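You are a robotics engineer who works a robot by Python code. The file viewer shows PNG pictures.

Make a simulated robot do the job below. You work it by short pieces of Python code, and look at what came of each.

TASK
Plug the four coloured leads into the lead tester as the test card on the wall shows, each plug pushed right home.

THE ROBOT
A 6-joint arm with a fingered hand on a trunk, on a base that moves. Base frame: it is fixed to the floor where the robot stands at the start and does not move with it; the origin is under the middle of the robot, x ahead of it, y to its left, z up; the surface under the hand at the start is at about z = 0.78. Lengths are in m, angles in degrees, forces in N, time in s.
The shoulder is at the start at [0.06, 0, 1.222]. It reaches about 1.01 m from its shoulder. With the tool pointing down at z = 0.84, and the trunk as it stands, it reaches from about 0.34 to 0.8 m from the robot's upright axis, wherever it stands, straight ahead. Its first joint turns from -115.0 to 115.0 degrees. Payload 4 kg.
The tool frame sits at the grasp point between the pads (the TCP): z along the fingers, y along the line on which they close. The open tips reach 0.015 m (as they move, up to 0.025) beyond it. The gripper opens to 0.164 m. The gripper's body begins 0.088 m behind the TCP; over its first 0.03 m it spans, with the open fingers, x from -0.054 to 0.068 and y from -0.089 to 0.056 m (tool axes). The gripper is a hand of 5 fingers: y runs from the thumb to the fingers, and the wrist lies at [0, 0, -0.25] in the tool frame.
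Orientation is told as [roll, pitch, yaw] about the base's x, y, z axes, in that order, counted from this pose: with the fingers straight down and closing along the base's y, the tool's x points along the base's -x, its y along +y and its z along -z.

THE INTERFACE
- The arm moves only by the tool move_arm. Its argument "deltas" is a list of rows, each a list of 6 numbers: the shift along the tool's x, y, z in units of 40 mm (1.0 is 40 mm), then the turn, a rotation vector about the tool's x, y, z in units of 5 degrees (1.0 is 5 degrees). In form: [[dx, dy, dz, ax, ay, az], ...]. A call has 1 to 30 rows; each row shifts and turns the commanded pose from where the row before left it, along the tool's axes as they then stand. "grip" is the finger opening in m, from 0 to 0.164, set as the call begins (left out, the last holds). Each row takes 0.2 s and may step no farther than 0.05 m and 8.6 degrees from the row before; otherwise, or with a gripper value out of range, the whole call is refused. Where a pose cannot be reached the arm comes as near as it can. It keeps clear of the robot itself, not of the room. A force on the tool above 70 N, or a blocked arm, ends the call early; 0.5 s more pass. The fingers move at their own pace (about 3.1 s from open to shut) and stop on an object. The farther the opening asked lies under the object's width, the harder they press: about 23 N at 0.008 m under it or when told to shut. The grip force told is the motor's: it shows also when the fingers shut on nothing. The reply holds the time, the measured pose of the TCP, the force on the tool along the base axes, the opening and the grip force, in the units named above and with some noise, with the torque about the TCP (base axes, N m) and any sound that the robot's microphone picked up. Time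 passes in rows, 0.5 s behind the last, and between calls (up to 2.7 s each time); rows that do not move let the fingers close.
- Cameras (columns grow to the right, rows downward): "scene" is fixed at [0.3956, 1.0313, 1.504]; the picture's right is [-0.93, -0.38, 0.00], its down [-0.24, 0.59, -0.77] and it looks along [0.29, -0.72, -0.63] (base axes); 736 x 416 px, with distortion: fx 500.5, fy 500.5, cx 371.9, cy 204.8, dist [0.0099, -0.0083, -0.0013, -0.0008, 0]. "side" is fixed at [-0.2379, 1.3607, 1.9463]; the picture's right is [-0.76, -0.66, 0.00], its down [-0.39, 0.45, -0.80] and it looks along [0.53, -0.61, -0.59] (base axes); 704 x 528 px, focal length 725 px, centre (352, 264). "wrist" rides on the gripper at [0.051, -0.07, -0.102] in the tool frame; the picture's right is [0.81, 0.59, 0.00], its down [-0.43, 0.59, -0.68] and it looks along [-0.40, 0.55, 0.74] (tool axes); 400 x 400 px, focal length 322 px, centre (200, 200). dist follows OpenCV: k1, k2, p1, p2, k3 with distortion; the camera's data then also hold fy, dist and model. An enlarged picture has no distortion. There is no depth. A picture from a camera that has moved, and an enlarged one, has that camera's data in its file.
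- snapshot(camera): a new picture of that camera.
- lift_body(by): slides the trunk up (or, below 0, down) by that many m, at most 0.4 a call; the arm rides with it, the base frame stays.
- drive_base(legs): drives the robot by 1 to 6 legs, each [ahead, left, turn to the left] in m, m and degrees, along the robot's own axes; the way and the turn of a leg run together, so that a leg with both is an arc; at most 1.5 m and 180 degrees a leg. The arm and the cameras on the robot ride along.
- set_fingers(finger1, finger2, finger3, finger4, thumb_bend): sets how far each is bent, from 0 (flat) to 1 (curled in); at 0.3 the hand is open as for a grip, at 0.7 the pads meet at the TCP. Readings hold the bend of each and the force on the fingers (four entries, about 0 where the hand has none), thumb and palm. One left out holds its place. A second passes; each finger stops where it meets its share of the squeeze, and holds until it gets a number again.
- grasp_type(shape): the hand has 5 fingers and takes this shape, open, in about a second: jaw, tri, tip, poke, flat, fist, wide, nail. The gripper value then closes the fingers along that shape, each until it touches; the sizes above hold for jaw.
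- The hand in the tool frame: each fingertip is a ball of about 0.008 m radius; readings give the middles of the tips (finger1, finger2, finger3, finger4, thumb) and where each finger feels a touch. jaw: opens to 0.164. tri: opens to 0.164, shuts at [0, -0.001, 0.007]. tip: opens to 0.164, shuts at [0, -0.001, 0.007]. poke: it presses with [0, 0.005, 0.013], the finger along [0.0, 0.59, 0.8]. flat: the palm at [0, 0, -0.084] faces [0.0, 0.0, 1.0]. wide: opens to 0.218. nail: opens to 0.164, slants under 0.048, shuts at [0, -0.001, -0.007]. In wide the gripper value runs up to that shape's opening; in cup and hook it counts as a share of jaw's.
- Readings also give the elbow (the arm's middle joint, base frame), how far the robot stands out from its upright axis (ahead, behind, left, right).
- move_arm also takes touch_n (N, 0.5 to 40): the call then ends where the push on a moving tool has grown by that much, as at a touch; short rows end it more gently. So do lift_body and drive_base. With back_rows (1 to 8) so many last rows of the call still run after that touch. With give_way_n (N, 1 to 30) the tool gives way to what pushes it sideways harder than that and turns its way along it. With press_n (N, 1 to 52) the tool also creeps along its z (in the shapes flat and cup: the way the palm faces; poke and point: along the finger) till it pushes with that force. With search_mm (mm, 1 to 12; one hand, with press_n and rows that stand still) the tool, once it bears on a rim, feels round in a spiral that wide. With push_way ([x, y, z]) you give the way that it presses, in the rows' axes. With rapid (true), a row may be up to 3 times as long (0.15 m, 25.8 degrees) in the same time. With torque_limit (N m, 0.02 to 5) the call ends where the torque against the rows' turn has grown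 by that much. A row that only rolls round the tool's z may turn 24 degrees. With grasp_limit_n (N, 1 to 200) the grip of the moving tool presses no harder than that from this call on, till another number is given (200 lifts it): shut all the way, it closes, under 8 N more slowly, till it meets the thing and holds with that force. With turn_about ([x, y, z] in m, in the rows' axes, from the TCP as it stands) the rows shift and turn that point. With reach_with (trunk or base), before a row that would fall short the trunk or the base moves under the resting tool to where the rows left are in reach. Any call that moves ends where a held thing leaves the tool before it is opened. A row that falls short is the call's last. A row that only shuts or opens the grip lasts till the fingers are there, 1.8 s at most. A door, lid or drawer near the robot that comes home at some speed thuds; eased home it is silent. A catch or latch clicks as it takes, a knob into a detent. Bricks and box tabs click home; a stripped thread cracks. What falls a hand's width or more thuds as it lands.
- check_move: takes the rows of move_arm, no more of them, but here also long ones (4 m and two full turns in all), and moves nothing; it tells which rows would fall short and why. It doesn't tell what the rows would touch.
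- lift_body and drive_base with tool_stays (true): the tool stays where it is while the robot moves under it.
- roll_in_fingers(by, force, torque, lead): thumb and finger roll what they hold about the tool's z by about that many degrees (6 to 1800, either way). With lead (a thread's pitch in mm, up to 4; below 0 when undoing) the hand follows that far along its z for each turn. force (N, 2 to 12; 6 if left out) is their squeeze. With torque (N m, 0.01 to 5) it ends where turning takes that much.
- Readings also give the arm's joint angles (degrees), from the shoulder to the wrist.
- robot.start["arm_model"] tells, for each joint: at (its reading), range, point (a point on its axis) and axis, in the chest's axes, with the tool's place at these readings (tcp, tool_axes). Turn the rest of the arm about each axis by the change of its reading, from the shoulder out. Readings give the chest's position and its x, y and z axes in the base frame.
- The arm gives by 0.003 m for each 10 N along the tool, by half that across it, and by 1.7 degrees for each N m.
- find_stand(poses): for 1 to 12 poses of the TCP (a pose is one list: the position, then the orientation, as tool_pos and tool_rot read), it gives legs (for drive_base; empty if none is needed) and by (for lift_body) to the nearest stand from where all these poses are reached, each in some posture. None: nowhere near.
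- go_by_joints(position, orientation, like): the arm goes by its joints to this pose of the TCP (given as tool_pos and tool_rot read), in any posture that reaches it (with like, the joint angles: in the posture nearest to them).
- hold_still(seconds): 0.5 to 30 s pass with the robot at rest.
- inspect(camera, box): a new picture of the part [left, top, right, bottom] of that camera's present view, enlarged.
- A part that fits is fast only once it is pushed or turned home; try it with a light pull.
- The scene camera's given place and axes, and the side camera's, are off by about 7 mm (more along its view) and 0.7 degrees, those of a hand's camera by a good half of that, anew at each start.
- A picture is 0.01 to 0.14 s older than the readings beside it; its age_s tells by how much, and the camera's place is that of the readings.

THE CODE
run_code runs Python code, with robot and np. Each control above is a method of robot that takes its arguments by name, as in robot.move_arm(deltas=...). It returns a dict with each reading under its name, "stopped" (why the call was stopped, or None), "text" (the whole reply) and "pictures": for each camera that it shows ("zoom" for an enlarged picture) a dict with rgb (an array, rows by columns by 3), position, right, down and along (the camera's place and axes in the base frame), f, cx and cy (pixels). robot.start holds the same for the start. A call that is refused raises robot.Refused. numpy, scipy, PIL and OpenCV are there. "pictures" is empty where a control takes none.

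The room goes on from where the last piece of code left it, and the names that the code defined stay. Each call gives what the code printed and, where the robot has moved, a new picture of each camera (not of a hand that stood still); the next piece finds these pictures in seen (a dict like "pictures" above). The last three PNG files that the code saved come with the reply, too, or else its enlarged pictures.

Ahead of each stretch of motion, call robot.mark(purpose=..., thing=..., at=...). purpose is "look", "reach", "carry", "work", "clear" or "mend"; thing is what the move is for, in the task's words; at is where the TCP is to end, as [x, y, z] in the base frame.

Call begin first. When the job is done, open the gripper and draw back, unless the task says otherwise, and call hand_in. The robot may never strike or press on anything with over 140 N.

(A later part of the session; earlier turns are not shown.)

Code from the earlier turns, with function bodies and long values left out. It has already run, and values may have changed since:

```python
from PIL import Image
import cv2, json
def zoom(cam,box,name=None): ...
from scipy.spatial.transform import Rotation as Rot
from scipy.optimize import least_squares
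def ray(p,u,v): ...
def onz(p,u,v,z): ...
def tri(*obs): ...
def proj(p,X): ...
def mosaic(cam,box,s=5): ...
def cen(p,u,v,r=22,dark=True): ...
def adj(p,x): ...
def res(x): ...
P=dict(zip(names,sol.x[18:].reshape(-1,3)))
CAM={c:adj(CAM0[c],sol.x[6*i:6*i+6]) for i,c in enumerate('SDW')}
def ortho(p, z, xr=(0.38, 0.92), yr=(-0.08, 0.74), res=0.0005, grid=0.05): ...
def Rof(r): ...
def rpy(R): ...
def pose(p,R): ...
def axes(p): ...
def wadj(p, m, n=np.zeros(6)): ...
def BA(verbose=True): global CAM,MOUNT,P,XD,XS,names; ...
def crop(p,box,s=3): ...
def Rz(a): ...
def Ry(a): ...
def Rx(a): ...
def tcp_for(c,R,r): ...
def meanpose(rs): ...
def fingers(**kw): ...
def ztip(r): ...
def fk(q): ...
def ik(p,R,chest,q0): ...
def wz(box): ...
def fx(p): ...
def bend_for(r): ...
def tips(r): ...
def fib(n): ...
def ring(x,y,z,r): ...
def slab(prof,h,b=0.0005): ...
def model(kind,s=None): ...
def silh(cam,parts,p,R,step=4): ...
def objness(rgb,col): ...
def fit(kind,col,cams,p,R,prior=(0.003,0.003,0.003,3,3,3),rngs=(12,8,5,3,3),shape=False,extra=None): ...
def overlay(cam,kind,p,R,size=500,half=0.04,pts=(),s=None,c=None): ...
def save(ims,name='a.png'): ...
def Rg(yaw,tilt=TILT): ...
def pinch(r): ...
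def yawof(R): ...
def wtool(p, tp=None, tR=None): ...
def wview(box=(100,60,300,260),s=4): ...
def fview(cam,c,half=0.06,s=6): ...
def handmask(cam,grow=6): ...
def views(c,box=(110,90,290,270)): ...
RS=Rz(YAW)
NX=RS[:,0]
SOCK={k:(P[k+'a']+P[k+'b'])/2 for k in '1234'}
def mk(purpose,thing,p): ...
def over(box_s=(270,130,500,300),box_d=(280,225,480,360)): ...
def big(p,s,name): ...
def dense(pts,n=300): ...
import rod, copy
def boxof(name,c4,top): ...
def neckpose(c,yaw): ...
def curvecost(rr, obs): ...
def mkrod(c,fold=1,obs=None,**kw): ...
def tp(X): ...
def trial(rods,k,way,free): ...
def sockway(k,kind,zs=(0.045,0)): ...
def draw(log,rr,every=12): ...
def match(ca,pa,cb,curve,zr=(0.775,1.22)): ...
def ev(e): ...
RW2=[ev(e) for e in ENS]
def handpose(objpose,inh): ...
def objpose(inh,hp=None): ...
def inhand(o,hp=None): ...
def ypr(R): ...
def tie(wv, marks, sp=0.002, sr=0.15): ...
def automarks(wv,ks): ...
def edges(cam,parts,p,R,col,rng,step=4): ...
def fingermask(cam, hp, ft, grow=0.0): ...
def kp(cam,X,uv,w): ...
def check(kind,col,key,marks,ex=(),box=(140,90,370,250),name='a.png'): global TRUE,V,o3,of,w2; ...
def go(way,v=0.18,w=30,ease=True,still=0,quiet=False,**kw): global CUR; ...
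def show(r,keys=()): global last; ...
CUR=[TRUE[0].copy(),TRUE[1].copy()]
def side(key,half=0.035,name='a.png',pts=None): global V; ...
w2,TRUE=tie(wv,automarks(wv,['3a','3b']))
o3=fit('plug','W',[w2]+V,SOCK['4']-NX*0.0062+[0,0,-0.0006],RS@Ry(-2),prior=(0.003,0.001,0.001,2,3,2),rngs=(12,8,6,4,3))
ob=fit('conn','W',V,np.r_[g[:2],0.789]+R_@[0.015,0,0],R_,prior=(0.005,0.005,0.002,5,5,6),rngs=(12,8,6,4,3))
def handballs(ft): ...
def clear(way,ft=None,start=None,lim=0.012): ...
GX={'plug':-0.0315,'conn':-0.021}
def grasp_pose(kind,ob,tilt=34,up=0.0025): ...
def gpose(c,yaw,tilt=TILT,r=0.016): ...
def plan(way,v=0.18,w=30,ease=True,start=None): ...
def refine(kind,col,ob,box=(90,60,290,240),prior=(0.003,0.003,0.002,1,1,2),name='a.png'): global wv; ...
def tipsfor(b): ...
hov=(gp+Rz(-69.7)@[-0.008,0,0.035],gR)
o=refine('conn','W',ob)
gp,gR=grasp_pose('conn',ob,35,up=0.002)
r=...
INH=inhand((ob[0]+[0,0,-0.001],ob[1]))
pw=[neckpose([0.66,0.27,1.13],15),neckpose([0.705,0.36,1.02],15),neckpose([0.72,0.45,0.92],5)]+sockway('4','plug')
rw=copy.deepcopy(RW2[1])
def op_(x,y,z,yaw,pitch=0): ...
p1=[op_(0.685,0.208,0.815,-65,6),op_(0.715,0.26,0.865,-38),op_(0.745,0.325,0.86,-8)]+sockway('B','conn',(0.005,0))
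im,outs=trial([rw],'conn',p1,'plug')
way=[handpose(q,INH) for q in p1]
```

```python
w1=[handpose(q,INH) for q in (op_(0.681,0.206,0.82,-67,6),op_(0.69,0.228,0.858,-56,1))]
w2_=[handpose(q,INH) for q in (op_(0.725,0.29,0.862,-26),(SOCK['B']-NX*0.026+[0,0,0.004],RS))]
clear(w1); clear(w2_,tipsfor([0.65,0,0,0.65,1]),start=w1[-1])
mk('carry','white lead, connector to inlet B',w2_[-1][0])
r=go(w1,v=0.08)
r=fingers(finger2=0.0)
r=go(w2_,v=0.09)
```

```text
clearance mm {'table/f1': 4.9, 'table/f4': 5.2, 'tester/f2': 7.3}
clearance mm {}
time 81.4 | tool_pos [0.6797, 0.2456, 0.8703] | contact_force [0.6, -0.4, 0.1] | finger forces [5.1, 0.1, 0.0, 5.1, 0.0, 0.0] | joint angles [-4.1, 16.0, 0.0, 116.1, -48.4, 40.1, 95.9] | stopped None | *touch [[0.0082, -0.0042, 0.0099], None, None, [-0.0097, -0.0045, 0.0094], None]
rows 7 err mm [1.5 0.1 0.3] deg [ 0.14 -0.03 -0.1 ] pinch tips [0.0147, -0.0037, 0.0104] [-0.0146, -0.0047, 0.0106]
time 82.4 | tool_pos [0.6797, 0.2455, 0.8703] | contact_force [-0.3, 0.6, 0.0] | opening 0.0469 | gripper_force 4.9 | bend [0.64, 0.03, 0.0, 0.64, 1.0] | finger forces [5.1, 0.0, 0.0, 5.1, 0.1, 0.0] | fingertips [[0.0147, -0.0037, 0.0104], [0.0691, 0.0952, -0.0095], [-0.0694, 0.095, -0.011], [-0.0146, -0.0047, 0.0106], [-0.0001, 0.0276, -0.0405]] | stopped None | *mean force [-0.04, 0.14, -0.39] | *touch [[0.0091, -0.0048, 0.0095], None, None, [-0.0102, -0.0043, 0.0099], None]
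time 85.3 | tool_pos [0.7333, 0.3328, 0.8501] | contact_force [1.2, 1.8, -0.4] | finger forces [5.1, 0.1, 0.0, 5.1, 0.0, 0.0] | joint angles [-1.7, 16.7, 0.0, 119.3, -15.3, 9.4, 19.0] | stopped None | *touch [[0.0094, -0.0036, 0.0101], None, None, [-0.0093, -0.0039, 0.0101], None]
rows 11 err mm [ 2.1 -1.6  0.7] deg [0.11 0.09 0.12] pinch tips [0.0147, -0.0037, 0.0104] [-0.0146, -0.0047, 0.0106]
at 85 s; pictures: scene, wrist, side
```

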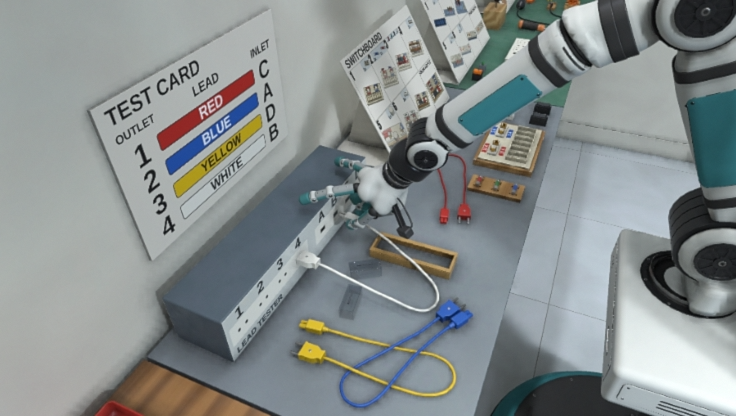

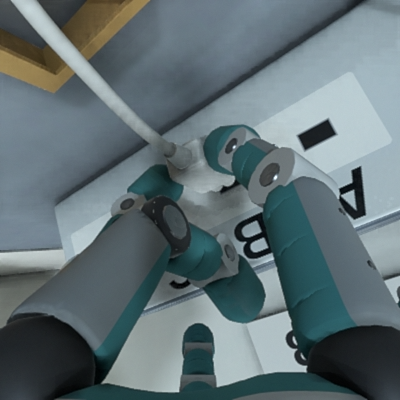

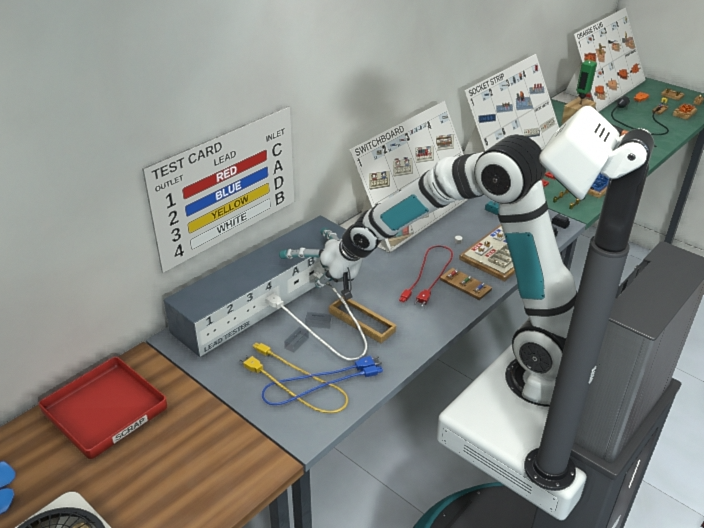

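```python
def onface(cam,u,v):
    o,d=ray(cam,u,v); return o+d*((SOCK['B']-o)@NX)/(d@NX)
def slot(cam,k):
    # rectify the face about socket k and measure the dark opening: centre (y,z) and size, in the tester's axes
    s=0.00005; ys=np.arange(0.016,-0.016,-s); zs=np.arange(0.011,-0.011,-s); Y,Z=np.meshgrid(ys,zs)
    X=P[k]+Y.ravel()[:,None]*RS[:,1]+Z.ravel()[:,None]*np.array([0,0,1.])
    uv=proj(cam,X).reshape(*Y.shape,2).astype(np.float32)-0.5
    g=cv2.remap(cam['rgb'].mean(2).astype(np.float32),uv[...,0],uv[...,1],cv2.INTER_LINEAR,borderMode=cv2.BORDER_REPLICATE)
    lo=np.percentile(g,5);hi=np.percentile(g,70); m=(g<lo+0.35*(hi-lo)).astype(np.uint8)
    n,lab,st,c=cv2.connectedComponentsWithStats(m); i=1+np.argmin([np.hypot(*(c[j]-[len(ys)/2,len(zs)/2]))+1e4*(st[j,4]<3000) for j in range(1,n)])
    m=lab==i; r0,r1=np.percentile(np.nonzero(m)[0],[30,70]).astype(int); c0,c1=np.percentile(np.nonzero(m)[1],[30,70]).astype(int)
    L=np.mean([np.nonzero(m[r])[0][[0,-1]] for r in range(r0,r1)],0); T=np.mean([np.nonzero(m[:,c_])[0][[0,-1]] for c_ in range(c0,c1)],0)
    return np.array([ys[0]-L[0]*s,ys[0]-L[1]*s,zs[0]-T[0]*s,zs[0]-T[1]*s])
for k in 'ABCD': print(k,[np.round(slot(CAM[c],k)*1000,1) for c in 'WSD'])
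g=objpose(INH)
wv=handmask(wview((140,90,370,250),4)); wv['k']=1.5
print(slot(wv,'A')*1000)
V=[wv,handmask(fview('scene',g[0],0.04)),handmask(fview('side',g[0],0.04))]
save([overlay(c,'conn',*g,size=600,pts=[P['B']],half=0.035,c=g[0]) for c in V]); Image.fromarray(wv['rgb']).save('b.png')
```

```text
A [array([ 8.2, -8.1,  4.5, -4.5]), array([ 8.1, -8.3,  4.5, -4.5]), array([ 8.1, -8.1,  4.4, -4.4])]
B [array([ 8.3, -8.1,  4.5, -4.5]), array([ 8.1, -8.3,  4.4, -4.5]), array([ 8.1, -8.1,  4.5, -4.4])]
C [array([ 8.3, -8.1,  4.5, -4.5]), array([ 8. , -8.2,  4.5, -4.5]), array([ 8.2, -8.1,  4.5, -4.4])]
D [array([ 8.3, -8.1,  4.5, -4.5]), array([ 8. , -8.1,  4.4, -4.5]), array([ 8.3, -8.2,  4.5, -4.4])]
cam-based tool pos [0.7304 0.3332 0.8492] reading [0.7333, 0.3328, 0.8501] CUR [0.732  0.3338 0.8497]
[ 6.6396 -9.6     7.4977 -1.5   ]
at 85 s; pictures: a.png, b.png
```

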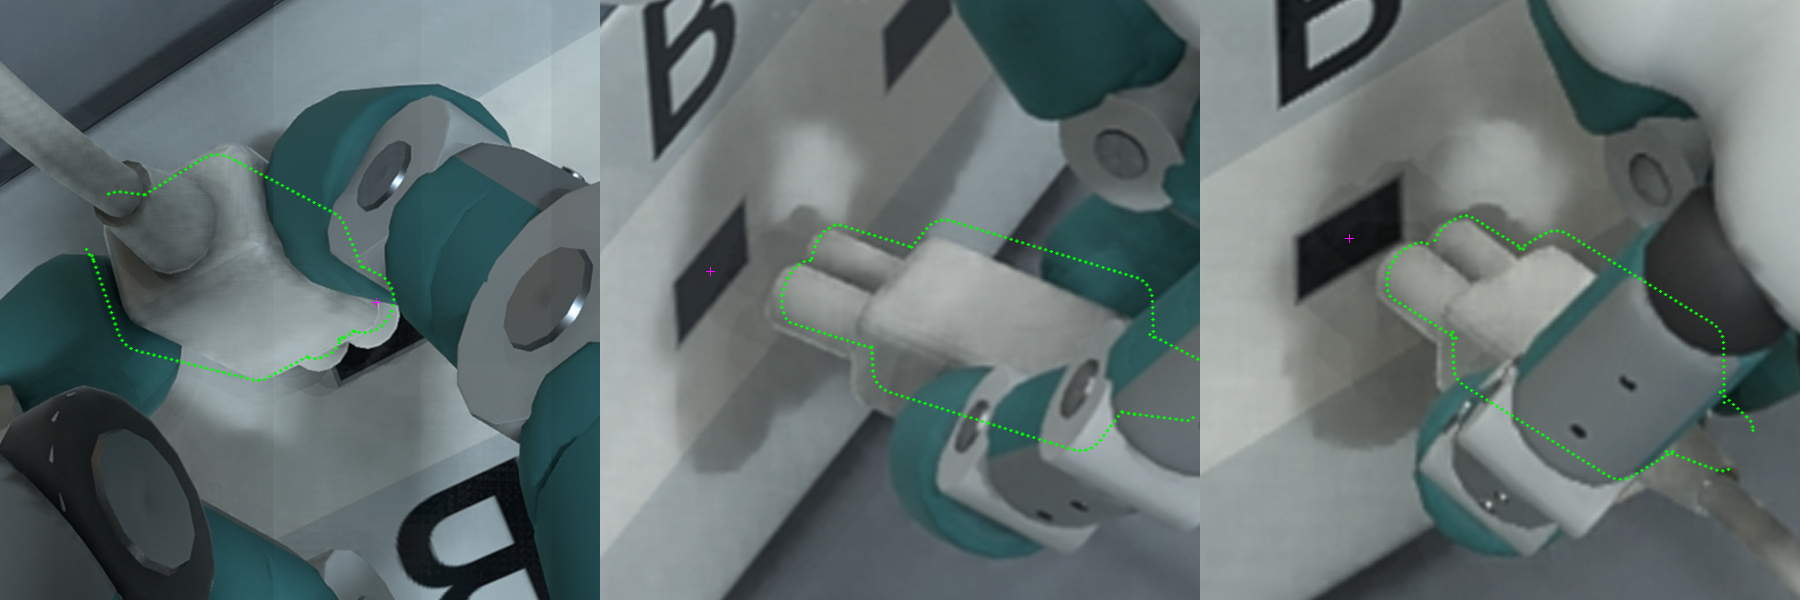

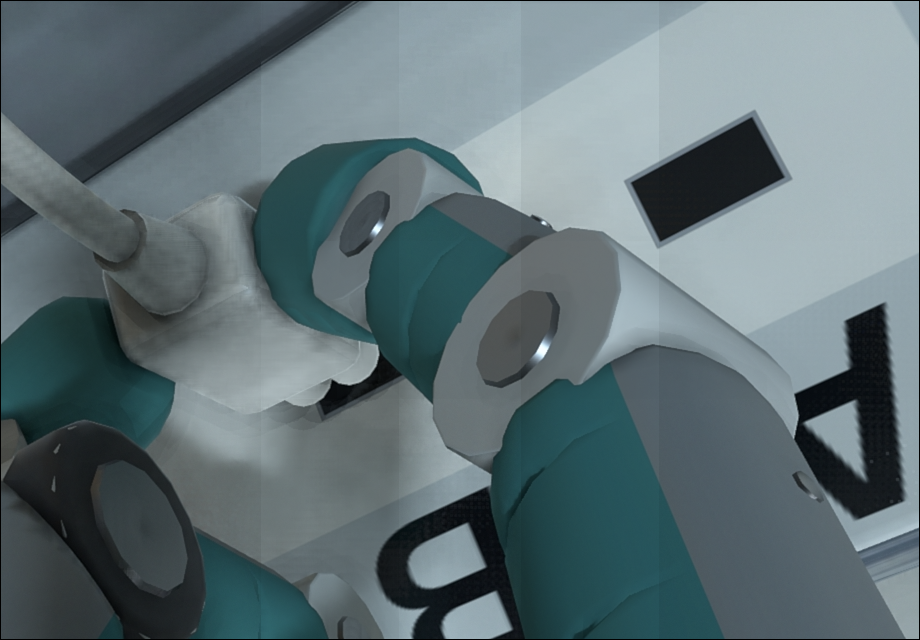

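```python
def marks_for(wv,ks):
    M=[]
    for k in ks:
        u=proj(wv,P[k]); H,W=wv['rgb'].shape[:2]; mg=45 if len(k)==2 else 90
        if not(mg<u[0]<W-mg and mg*0.8<u[1]<H-mg*0.8): print('mark out',k); continue
        if len(k)==1:
            s=slot(wv,k)
            if abs(s[0]-s[1]-0.0163)>0.001 or abs(s[2]-s[3]-0.009)>0.0007: print('mark bad',k,s); continue
            for y,y0 in((s[0],0.00815),(s[1],-0.00815)):
                for z,z0 in((s[2],0.0045),(s[3],-0.0045)): M.append((P[k]+RS@[0,y0,z0],proj(wv,P[k]+RS@[0,y,z]),1/1.5))
        else: M.append((P[k],automarks(wv,[k])[k],1/0.7))
    return M
def fit2(kind,col,V,M,g,prior=(0.003,0.003,0.003,5,6,5),rngs=(16,10,6,4,3),extra=(),sp=0.002):
    parts=model(kind); pr=np.array(list(prior)+[sp]*3+[0.15]*3)*([1,1,1]+[np.pi/180]*3+[1,1,1]+[np.pi/180]*3); x=np.zeros(12); wv=V[0]
    def ps(x): return g[0]+g[1]@x[:3],g[1]@Rot.from_rotvec(x[3:6]).as_matrix()
    def mv(x):
        q=dict(wv); Rr=Rot.from_rotvec(x[9:]).as_matrix(); q['position']=CUR[0]+x[6:9]+Rr@(wv['position']-CUR[0])
        for k in('right','down','along'): q[k]=Rr@wv[k]
        return q
    def hard(y):
        w=mv(y); p,R=ps(y)
        return np.concatenate([y/pr*2]+[(proj(w,X)-uv)*wt for X,uv,wt in M]+[(proj(w if i==0 else V[i],np.asarray(X)@R.T+p)-uv)*wt for i,X,uv,wt in extra])
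    if M or extra:
        x=least_squares(hard,x,x_scale=pr).x
    for c in V: edges(c,parts,*ps(x),col,3)
    nh=len(hard(x))
    for rng in rngs:
        cs=[mv(x)]+V[1:]; E=[edges(c,parts,*ps(x),col,rng*(c.get('k',1) if i==0 else min(1,8/rng)),4*c.get('k',1)) for i,c in enumerate(cs)]
        D=[(np.array([parts[k][0][a]*(1-t)+parts[k][0][b]*t for k,a,b,t,_,_,_ in e]),np.array([i[4] for i in e]),np.array([i[5] for i in e]),np.array([i[6] for i in e])) for e in E]
        def f(y):
            p,R=ps(y); r=[hard(y)]
            for c,d in zip([mv(y)]+V[1:],D):
                if len(d[0]): r.append(((proj(c,d[0]@R.T+p)-d[1])*d[2]).sum(1)*d[3]/c.get('k',1))
            return np.concatenate(r)
        def rho(z):
            fs=max(rng/4,0.8)**2; t=1+z/fs; o=np.stack([fs*np.log(t),1/t,-1/(fs*t*t)]); o[0,:nh]=z[:nh];o[1,:nh]=1;o[2,:nh]=0; return o
        so=least_squares(f,x,loss=rho,x_scale=pr); x=so.x
    inl=int((np.abs(so.fun[nh:])<0.8).sum())
    return ps(x),mv(x),(CUR[0]+x[6:9],Rot.from_rotvec(x[9:]).as_matrix()@CUR[1]),inl,[len(e) for e in E],x
def check(kind,col,key,marks,extra=(),box=(140,90,380,250),starts=((0,0,0),),new=True,rngs=(10,6,4,3),g=None):
    global V,TRUE,o3,w2
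    g=g or objpose(INH)
    if new:
        wv=handmask(wview(box,4)); wv['k']=1.5
        V=[wv,handmask(fview('scene',g[0],0.04)),handmask(fview('side',g[0],0.04))]
        for c in V[1:]: c['mask']|=fingermask(c,CUR,last['fingertips'])
    M=marks_for(V[0],marks); best=None; c=g[0]+g[1]@[GX[kind],0,0]
    d=np.zeros(3)
    if M: d=fit2(kind,col,V[:1],M,g,rngs=(3,),prior=(1,1,1,5,5,5))[5][6:9]*0+least_squares(lambda x: np.r_[x/0.002,np.concatenate([(proj(V[0],X-x)-uv)*wt for X,uv,wt in M])],np.zeros(3),x_scale=1e-3).x
    for s in starts:
        R=g[1]@Rot.from_euler('ZYX',s,degrees=True).as_matrix(); res=fit2(kind,col,V,M,(c+d-R@[GX[kind],0,0],R),extra=extra,rngs=rngs)
        tipx=0.019 if kind=='plug' else 0.012; q=res[0]
        print(s,'tip rel mm',np.round(RS.T@(q[0]+q[1]@[tipx,0,0]-SOCK[key])*1000,1),ypr(RS.T@q[1]),'inl',res[3],res[4],'hand',np.round(res[5][6:9]*1000,1))
        if best is None or res[3]>best[3]: best=res
    o3,w2,TRUE=best[:3]
    pts=[P[key+'a'],P[key+'b']] if kind=='plug' else [P[key]]
    save([overlay(c,kind,*o3,size=600,pts=pts,half=0.035,c=o3[0]-NX*0.005) for c in [w2]+V[1:]])
for c in V[1:]: c['mask']|=fingermask(c,CUR,last['fingertips'])
check('conn','W','B',['A'],new=False,starts=[(0,0,0),(0,-5,0),(0,-10,0),(3,-7,3),(-3,-7,-3)])
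```

```text
(0, 0, 0) tip rel mm [-11.2  -0.7   3. ] [-1.8 -6.2  1.5] inl 111 [71, 43, 41] hand [-2.2  1.5 -2.1]
(0, -5, 0) tip rel mm [-11.2  -0.7   3. ] [-1.8 -6.2  1.5] inl 109 [71, 43, 41] hand [-2.2  1.5 -2. ]
(0, -10, 0) tip rel mm [-12.8   1.4   5.5] [-1.3 -8.  -1.5] inl 75 [57, 43, 43] hand [-0.1  1.5 -3. ]
(3, -7, 3) tip rel mm [-11.3  -0.6   3. ] [-1.6 -6.3  1.9] inl 113 [71, 43, 41] hand [-2.2  1.5 -2.1]
(-3, -7, -3) tip rel mm [-11.2  -0.7   3. ] [-1.8 -6.2  1.4] inl 111 [72, 43, 41] hand [-2.2  1.6 -2. ]
at 85 s; pictures: a.png
```

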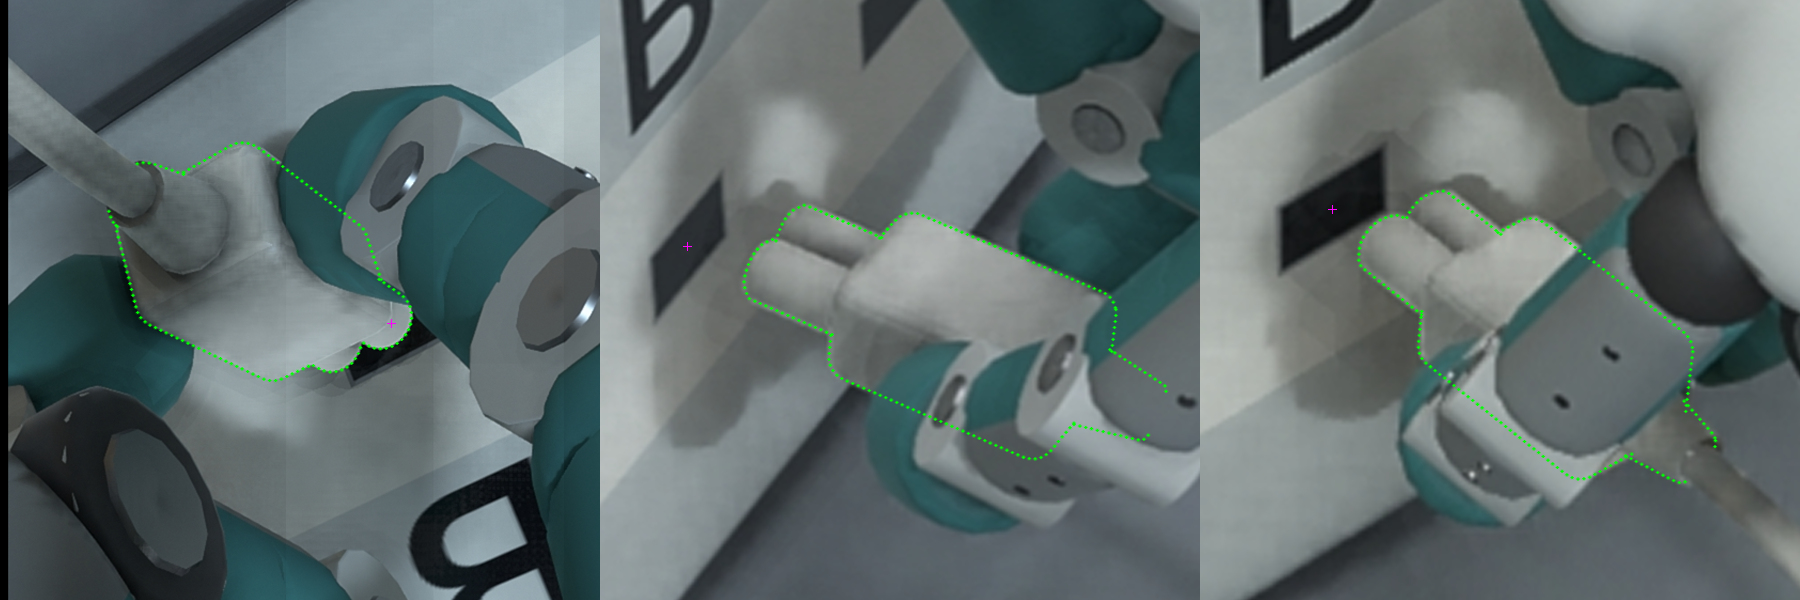

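```python
def align(kind,key,gap=0.0025,dz=-0.0003,pitch=-0.5,v=0.03):
    global CUR,INH
    CUR=[TRUE[0].copy(),TRUE[1].copy()]; INH=inhand(o3)
    tipx=0.019 if kind=='plug' else 0.012; R=RS@Ry(pitch)
    tgt=handpose((SOCK[key]-NX*gap+[0,0,dz]-R@[tipx,0,0],R),INH)
    clear([tgt,(tgt[0]+NX*(tipx+gap+0.012),tgt[1])])
    return go([tgt],v=v,w=12)
r=align('conn','B')
check('conn','W','B',['A'],starts=[(0,0,0),(0,-2,0)])
```

```text
clearance mm {'tester/f2': 9.0, 'tester/f1': 3.0, 'tester/f4': 2.9, 'tester/th': 6.7}
time 87.1 | tool_pos [0.7414, 0.3338, 0.8505] | contact_force [0.5, -0.1, -0.1] | finger forces [5.1, 0.0, 0.0, 5.1, 0.0, 0.0] | joint angles [-1.9, 19.3, 0.0, 112.9, -9.1, 18.8, 10.7] | stopped None | *touch [[0.0099, -0.004, 0.0098], None, None, [-0.0093, -0.0057, 0.01], None]
rows 5 err mm [ 1.5 -1.1  2.5] deg [ 0.16 -0.19 -0.16] pinch tips [0.0147, -0.0037, 0.0104] [-0.0146, -0.0047, 0.0106]
cam-based tool pos [0.7418 0.3326 0.8523] reading [0.7414, 0.3338, 0.8505] CUR [0.7399 0.3349 0.848 ]
(0, 0, 0) tip rel mm [-2.   0.4  1.4] [-0.3 -1.3  0.2] inl 129 [73, 45, 44] hand [0.7 0.4 1.1]
(0, -2, 0) tip rel mm [-2.   0.4  1.4] [-0.3 -1.3  0.2] inl 129 [73, 45, 44] hand [0.7 0.4 1.1]
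at 87 s; pictures: scene, wrist, side, a.png
```

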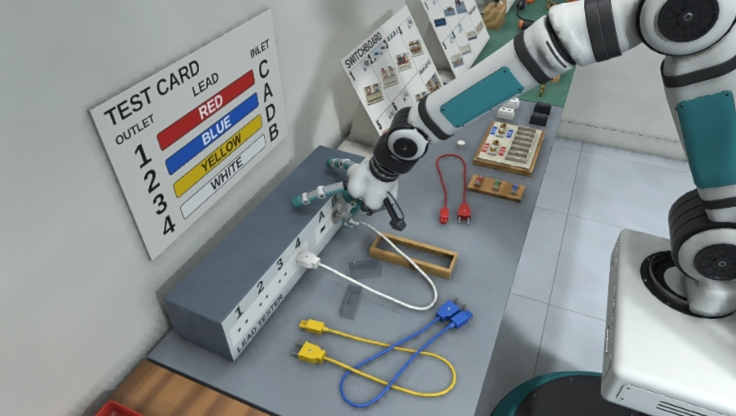

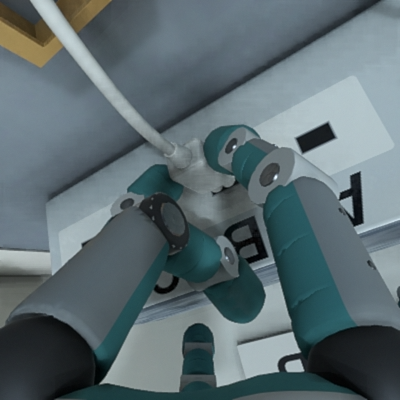

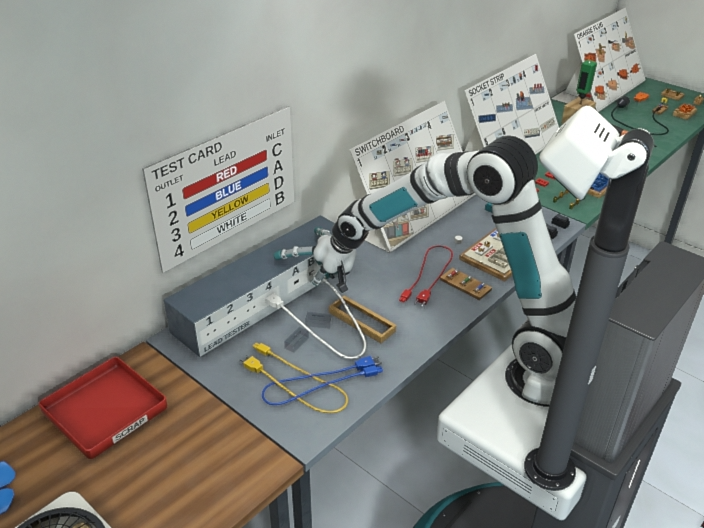

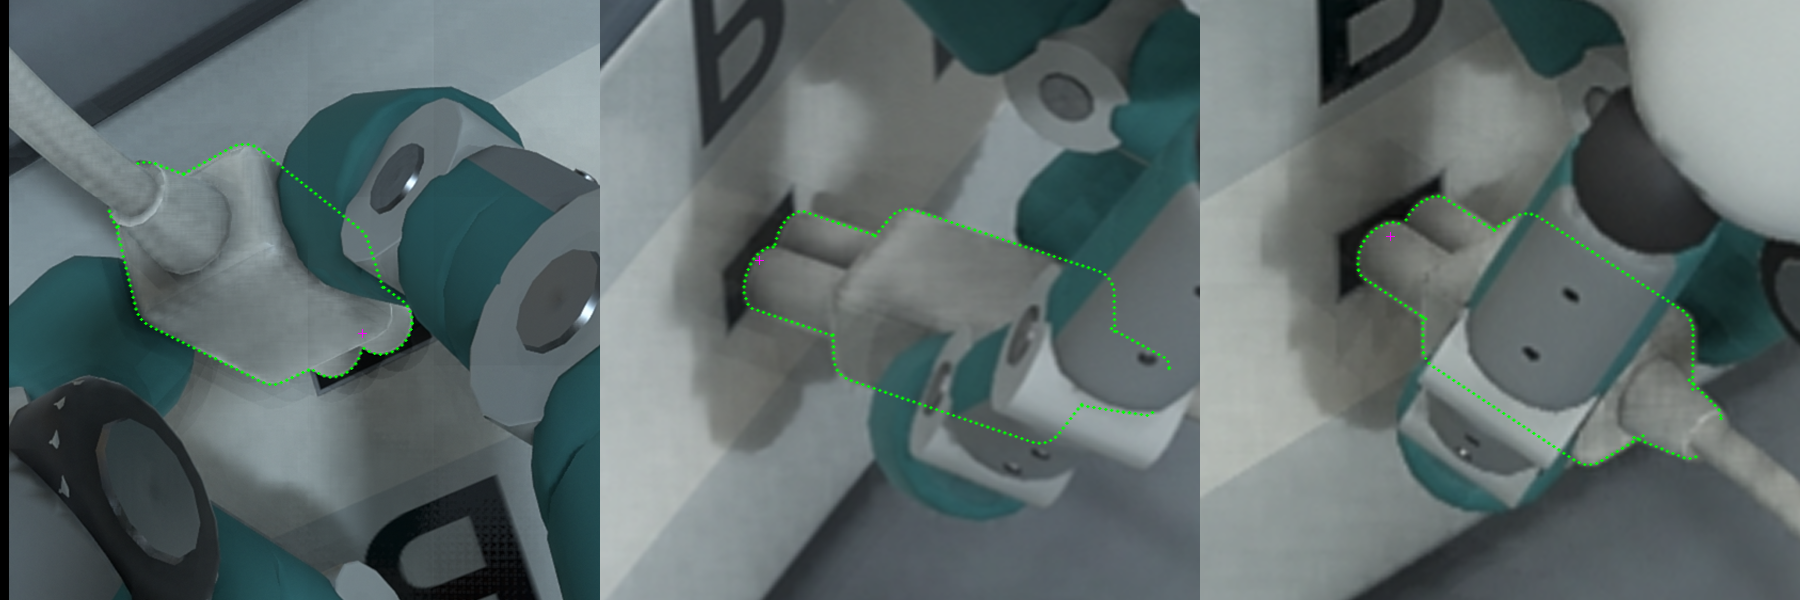

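```python
def enter(kind,key,dz=-0.0003,depth=0.004):
    global CUR,INH
    CUR=[TRUE[0].copy(),TRUE[1].copy()]; INH=inhand(o3)
    tipx=0.019 if kind=='plug' else 0.012
    e=RS.T@(o3[0]+o3[1]@[tipx,0,0]-SOCK[key]); d=RS@np.array([max(-e[0]-0.0015,0),-e[1],dz-e[2]])
    return go([(CUR[0]+d,CUR[1]),(CUR[0]+d+NX*(depth+min(0.0015,-e[0])),CUR[1])],v=0.01,ease=False,quiet=True,touch_n=4)
mk('work','white lead, connector into inlet B',CUR[0]+NX*0.02)
r=enter('conn','B')
if not r['stopped'] and r['contact_force'][0]>-2.5:
    r=go([(CUR[0]+NX*0.017,CUR[1])],v=0.012,ease=False,quiet=True,touch_n=17,still=2)
side('B')
```

```text
time 88.4 | tool_pos [0.747, 0.3335, 0.8503] | contact_force [-2.2, 0.4, 0.3] | finger forces [5.4, 0.1, 0.0, 5.2, 0.0, 0.0] | joint angles [-1.7, 20.1, 0.0, 111.8, -8.7, 19.1, 10.2] | stopped None | *touch [[0.0097, -0.0044, 0.0106], None, None, [-0.0085, -0.0066, 0.0093], None]
rows 4 err mm [ 0.4 -1.   2.9] deg [ 0.13 -0.16 -0.13] pinch tips [0.0146, -0.0052, 0.0112] [-0.0157, -0.0063, 0.0106]
time 90.6 | tool_pos [0.765, 0.3305, 0.8516] | contact_force [-4.8, 2.1, 1.2] | finger forces [5.6, 0.1, 0.1, 4.4, 0.0, 0.0] | joint angles [-1.4, 22.5, 0.0, 108.1, -7.7, 20.5, 8.9] | stopped None | *mean force [-4.31, 1.26, 0.91] | *touch [[0.0098, -0.0071, 0.0109], None, None, [-0.0092, -0.0068, 0.01], None]
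rows 10 err mm [ 1.4 -3.1  4.2] deg [ 0.13 -0.06 -0.13] pinch tips [0.0166, -0.0073, 0.0112] [-0.014, -0.0076, 0.0094]
cam-based tool pos [0.7656 0.3313 0.8521] reading [0.765, 0.3305, 0.8516] CUR [0.7636 0.3336 0.8474]
at 91 s; pictures: scene, wrist, side, a.png, b.png
```

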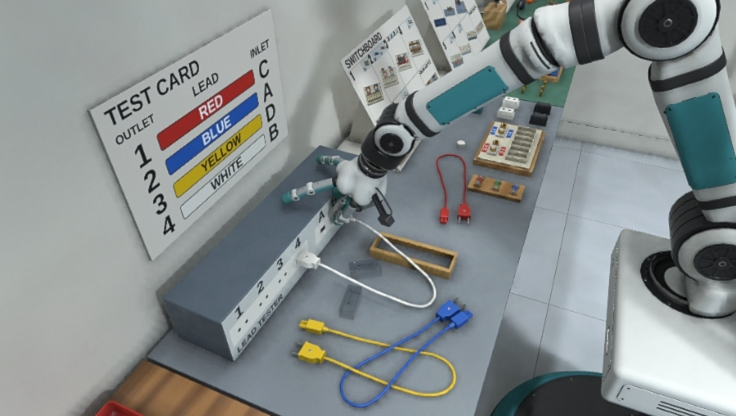

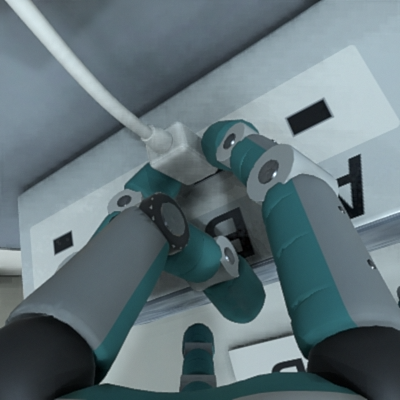

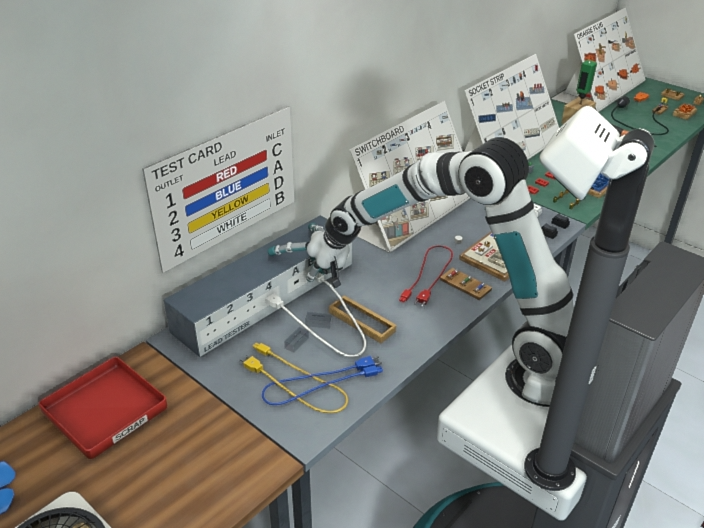

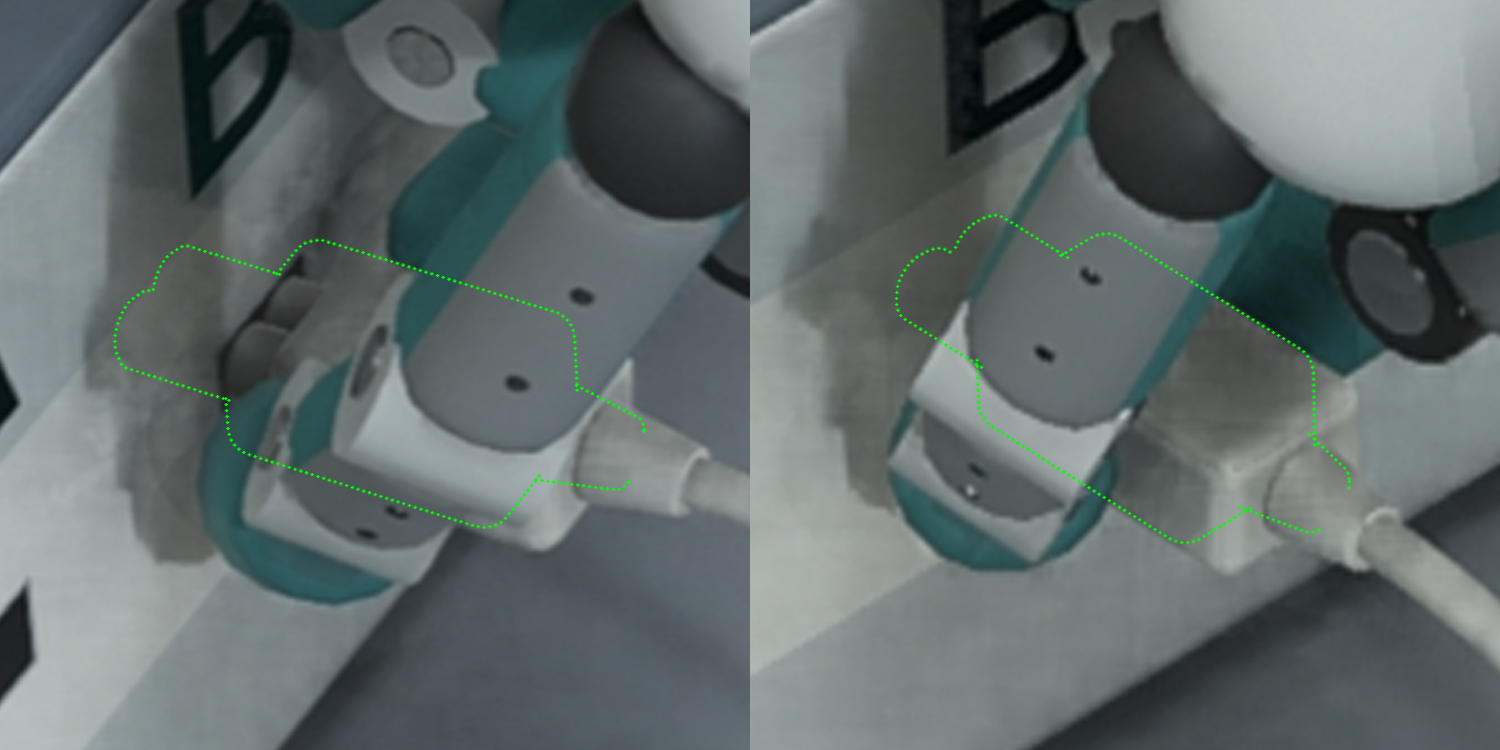

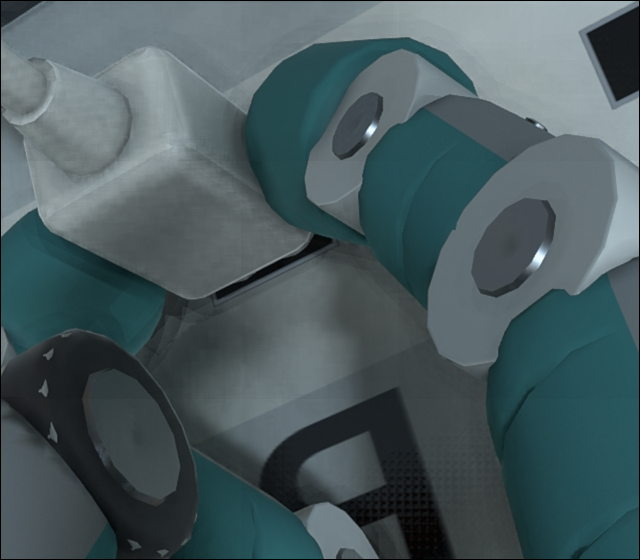

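```python
check('conn','W','B',['A'],g=(SOCK['B']-NX*0.006+[0,0,0.001],RS),box=(120,70,380,240),starts=[(0,0,0),(0,-3,0)])
print('tips rel',(np.array(last['fingertips'])[[0,3]]@TRUE[1].T+TRUE[0]-SOCK['B'])@RS*1000)
```

```text
cam-based tool pos [0.7656 0.3313 0.8521] reading [0.765, 0.3305, 0.8516] CUR [0.7636 0.3336 0.8474]
(0, 0, 0) tip rel mm [4.1 0.4 0.8] [-4.2  3.6 -1.4] inl 60 [69, 27, 28] hand [ 2.6 -0.9  0. ]
(0, -3, 0) tip rel mm [10.6 -3.2  1.6] [-2.2 -4.  -1.6] inl 46 [51, 21, 27] hand [ 1.6 -0.9  0.6]
tips rel [[-13.6644  16.3171  -0.162 ]
 [-13.9326 -14.2467   2.1775]]
at 91 s; pictures: a.png
```

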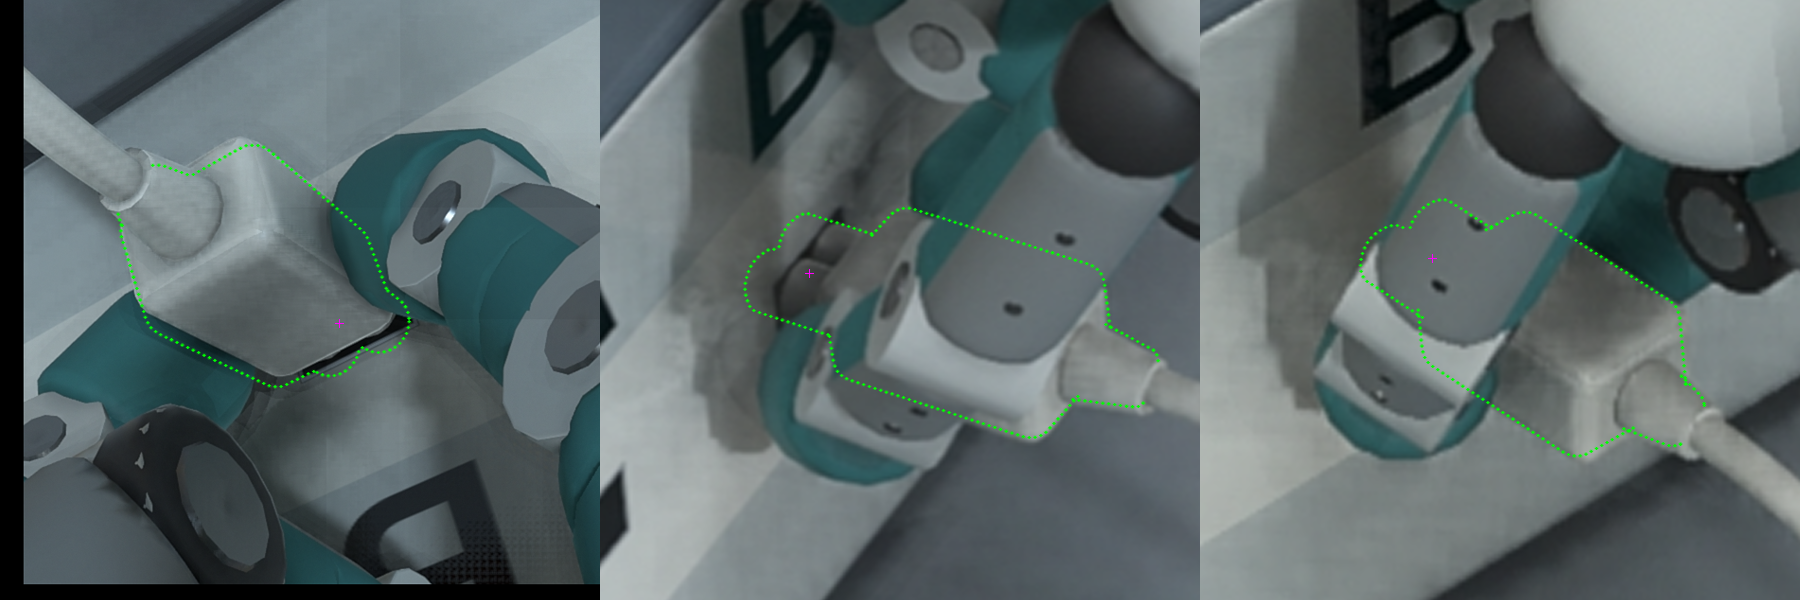

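```python
CUR[0]=CUR[0]+np.array([0.002,-0.0009,0.0003])
def behind(key,dist):
    c=SOCK[key]-NX*dist+[0,0,-0.0003]; return (c-CUR[1]@np.array([0,-0.0035,0.0095]),CUR[1])
tgt=behind('B',0.0478); print(tgt[0]-CUR[0])
mk('work','white lead, connector into inlet B',behind('B',0.036)[0])
r=fingers(finger1=0.612,finger4=0.612)
r=go([tgt],v=0.05)
r=fingers(finger1=0.70,finger4=0.70)
side('B')
```

```text
[-0.0364  0.0021 -0.0042]
time 91.9 | tool_pos [0.7662, 0.3311, 0.8512] | contact_force [0.3, -0.2, -1.2] | opening 0.0522 | gripper_force 0.1 | bend [0.6, 0.02, 0.0, 0.6, 1.0] | finger forces [0.0, 0.0, 0.0, 0.0, 0.0, 0.0] | fingertips [[0.0274, -0.0093, 0.0072], [0.0693, 0.0952, -0.0112], [-0.0694, 0.095, -0.011], [-0.0261, -0.0088, 0.0071], [-0.0005, 0.0286, -0.0419]] | stopped None | *mean force [-0.92, 0.25, 0.14]
time 93.6 | tool_pos [0.728, 0.3332, 0.8466] | contact_force [0.3, -0.6, 0.8] | finger forces [0.0, 0.0, 0.0, 0.0, 0.0, 0.0] | joint angles [-1.8, 18.2, 0.0, 115.5, -9.7, 17.4, 11.4] | stopped None
rows 6 err mm [-1.1 -1.6  3.1] deg [ 0.13 -0.06 -0.23] pinch tips [0.0253, -0.0075, 0.0061] [-0.0242, -0.0072, 0.0078]
time 94.9 | tool_pos [0.7278, 0.3333, 0.8466] | contact_force [-1.2, -0.1, -0.4] | opening 0.0429 | gripper_force 0.6 | bend [0.69, 0.02, 0.0, 0.69, 1.0] | finger forces [0.2, 0.0, 0.0, 0.2, 0.0, 0.0] | fingertips [[0.009, -0.0036, 0.0073], [0.0693, 0.0952, -0.0112], [-0.0694, 0.095, -0.011], [-0.0096, -0.0035, 0.0066], [-0.0005, 0.028, -0.0414]] | stopped None | *mean force [-0.29, 0.01, -0.07]
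cam-based tool pos [0.729  0.3331 0.8462] reading [0.7278, 0.3333, 0.8466] CUR [0.7291 0.3348 0.8435]
at 95 s; pictures: scene, wrist, side, a.png, b.png
```

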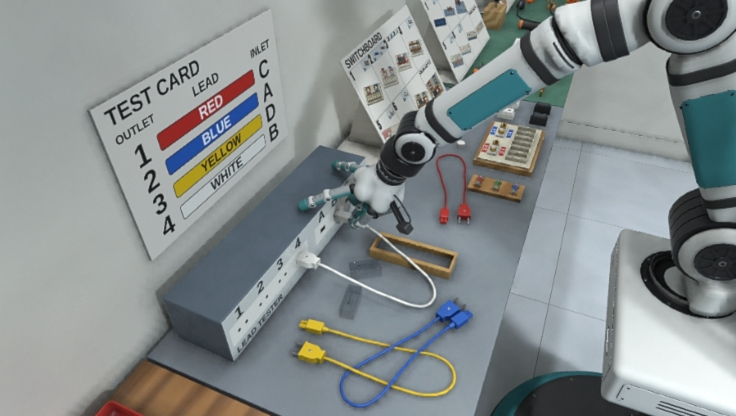

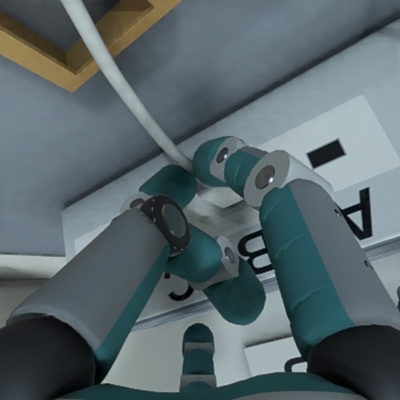

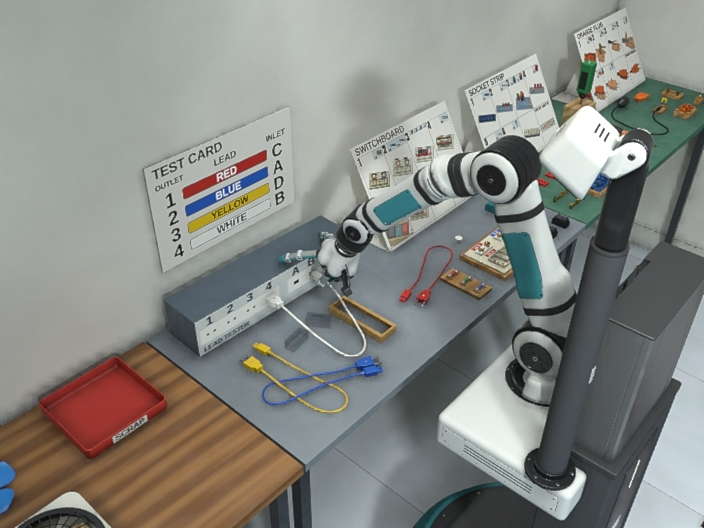

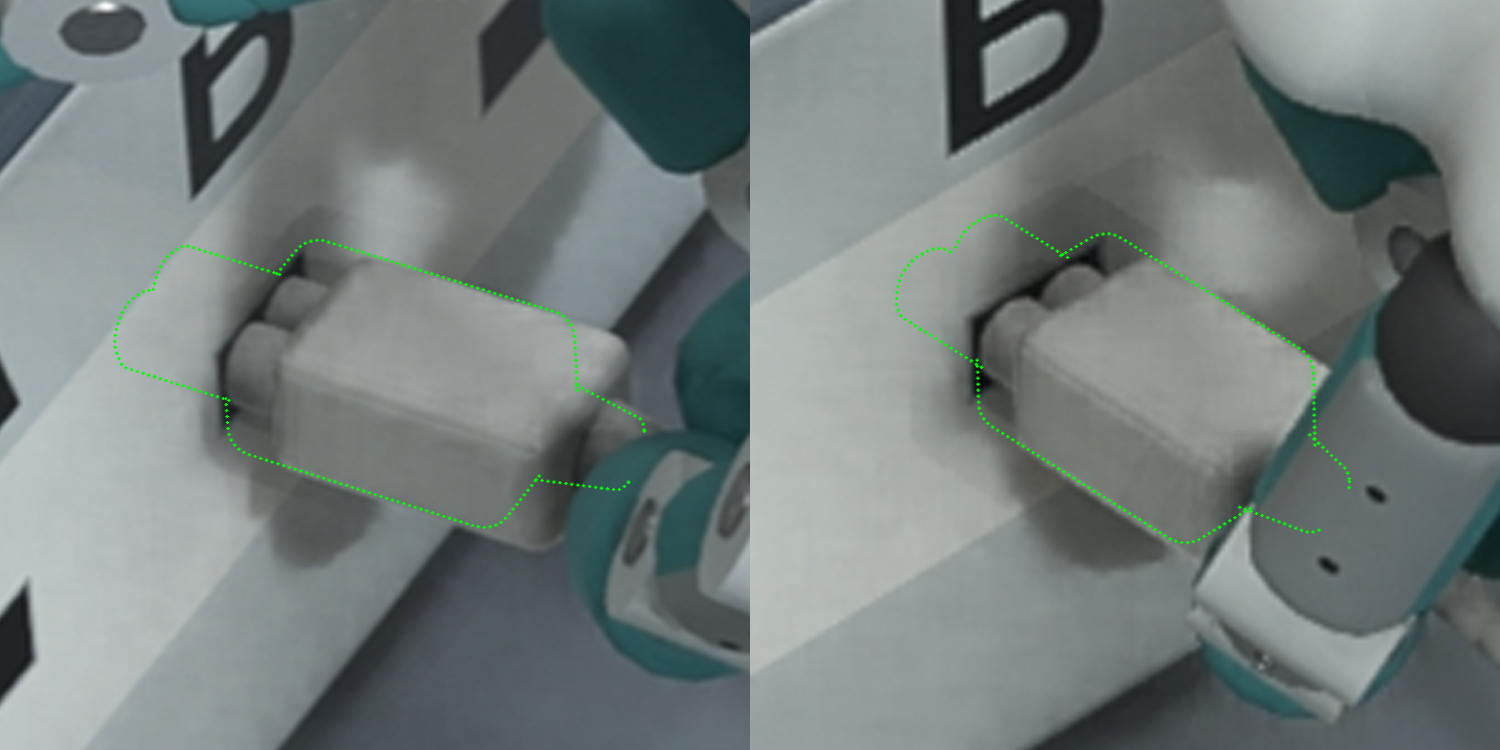

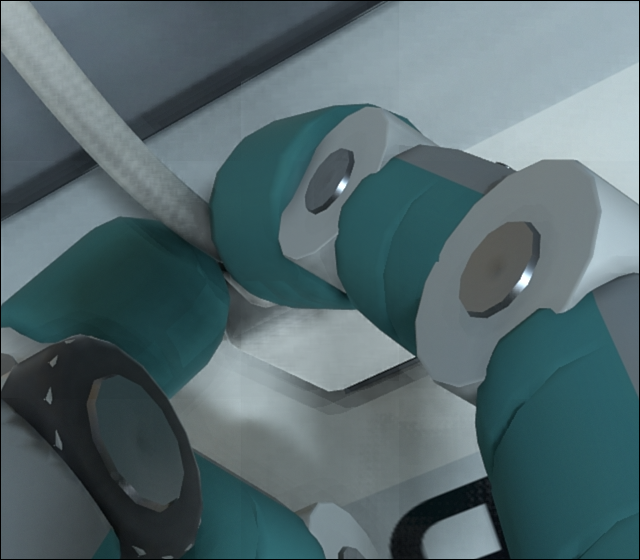

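```python
r=go([(CUR[0]+NX*0.018+[0,0,-0.0005],CUR[1])],v=0.012,ease=False,quiet=True,touch_n=17,still=2)
side('B')
```

```text
time 97.2 | tool_pos [0.7356, 0.3333, 0.8445] | contact_force [-11.2, 1.4, 1.0] | finger forces [6.8, 0.0, 0.1, 10.2, 0.1, 0.0] | joint angles [-1.8, 19.6, 0.0, 113.2, -8.7, 19.5, 10.1] | stopped stopped in row 9: the force on the tool changed by as much as was asked; the commanded pose now lies on the row's line, as far along as the tool got | *touch [[0.0086, 0.0013, 0.0144], None, None, [-0.0059, -0.0007, 0.0129], None]
rows 10 err mm [-11.5  -0.5   1.5] deg [-0.04  1.25  0.03] pinch tips [0.0085, -0.0017, 0.0073] [-0.0078, -0.0027, 0.0063]
cam-based tool pos [0.7342 0.3318 0.8438] reading [0.7356, 0.3333, 0.8445] CUR [0.7369 0.3348 0.8414]
at 97 s; pictures: scene, wrist, side, a.png, b.png
```

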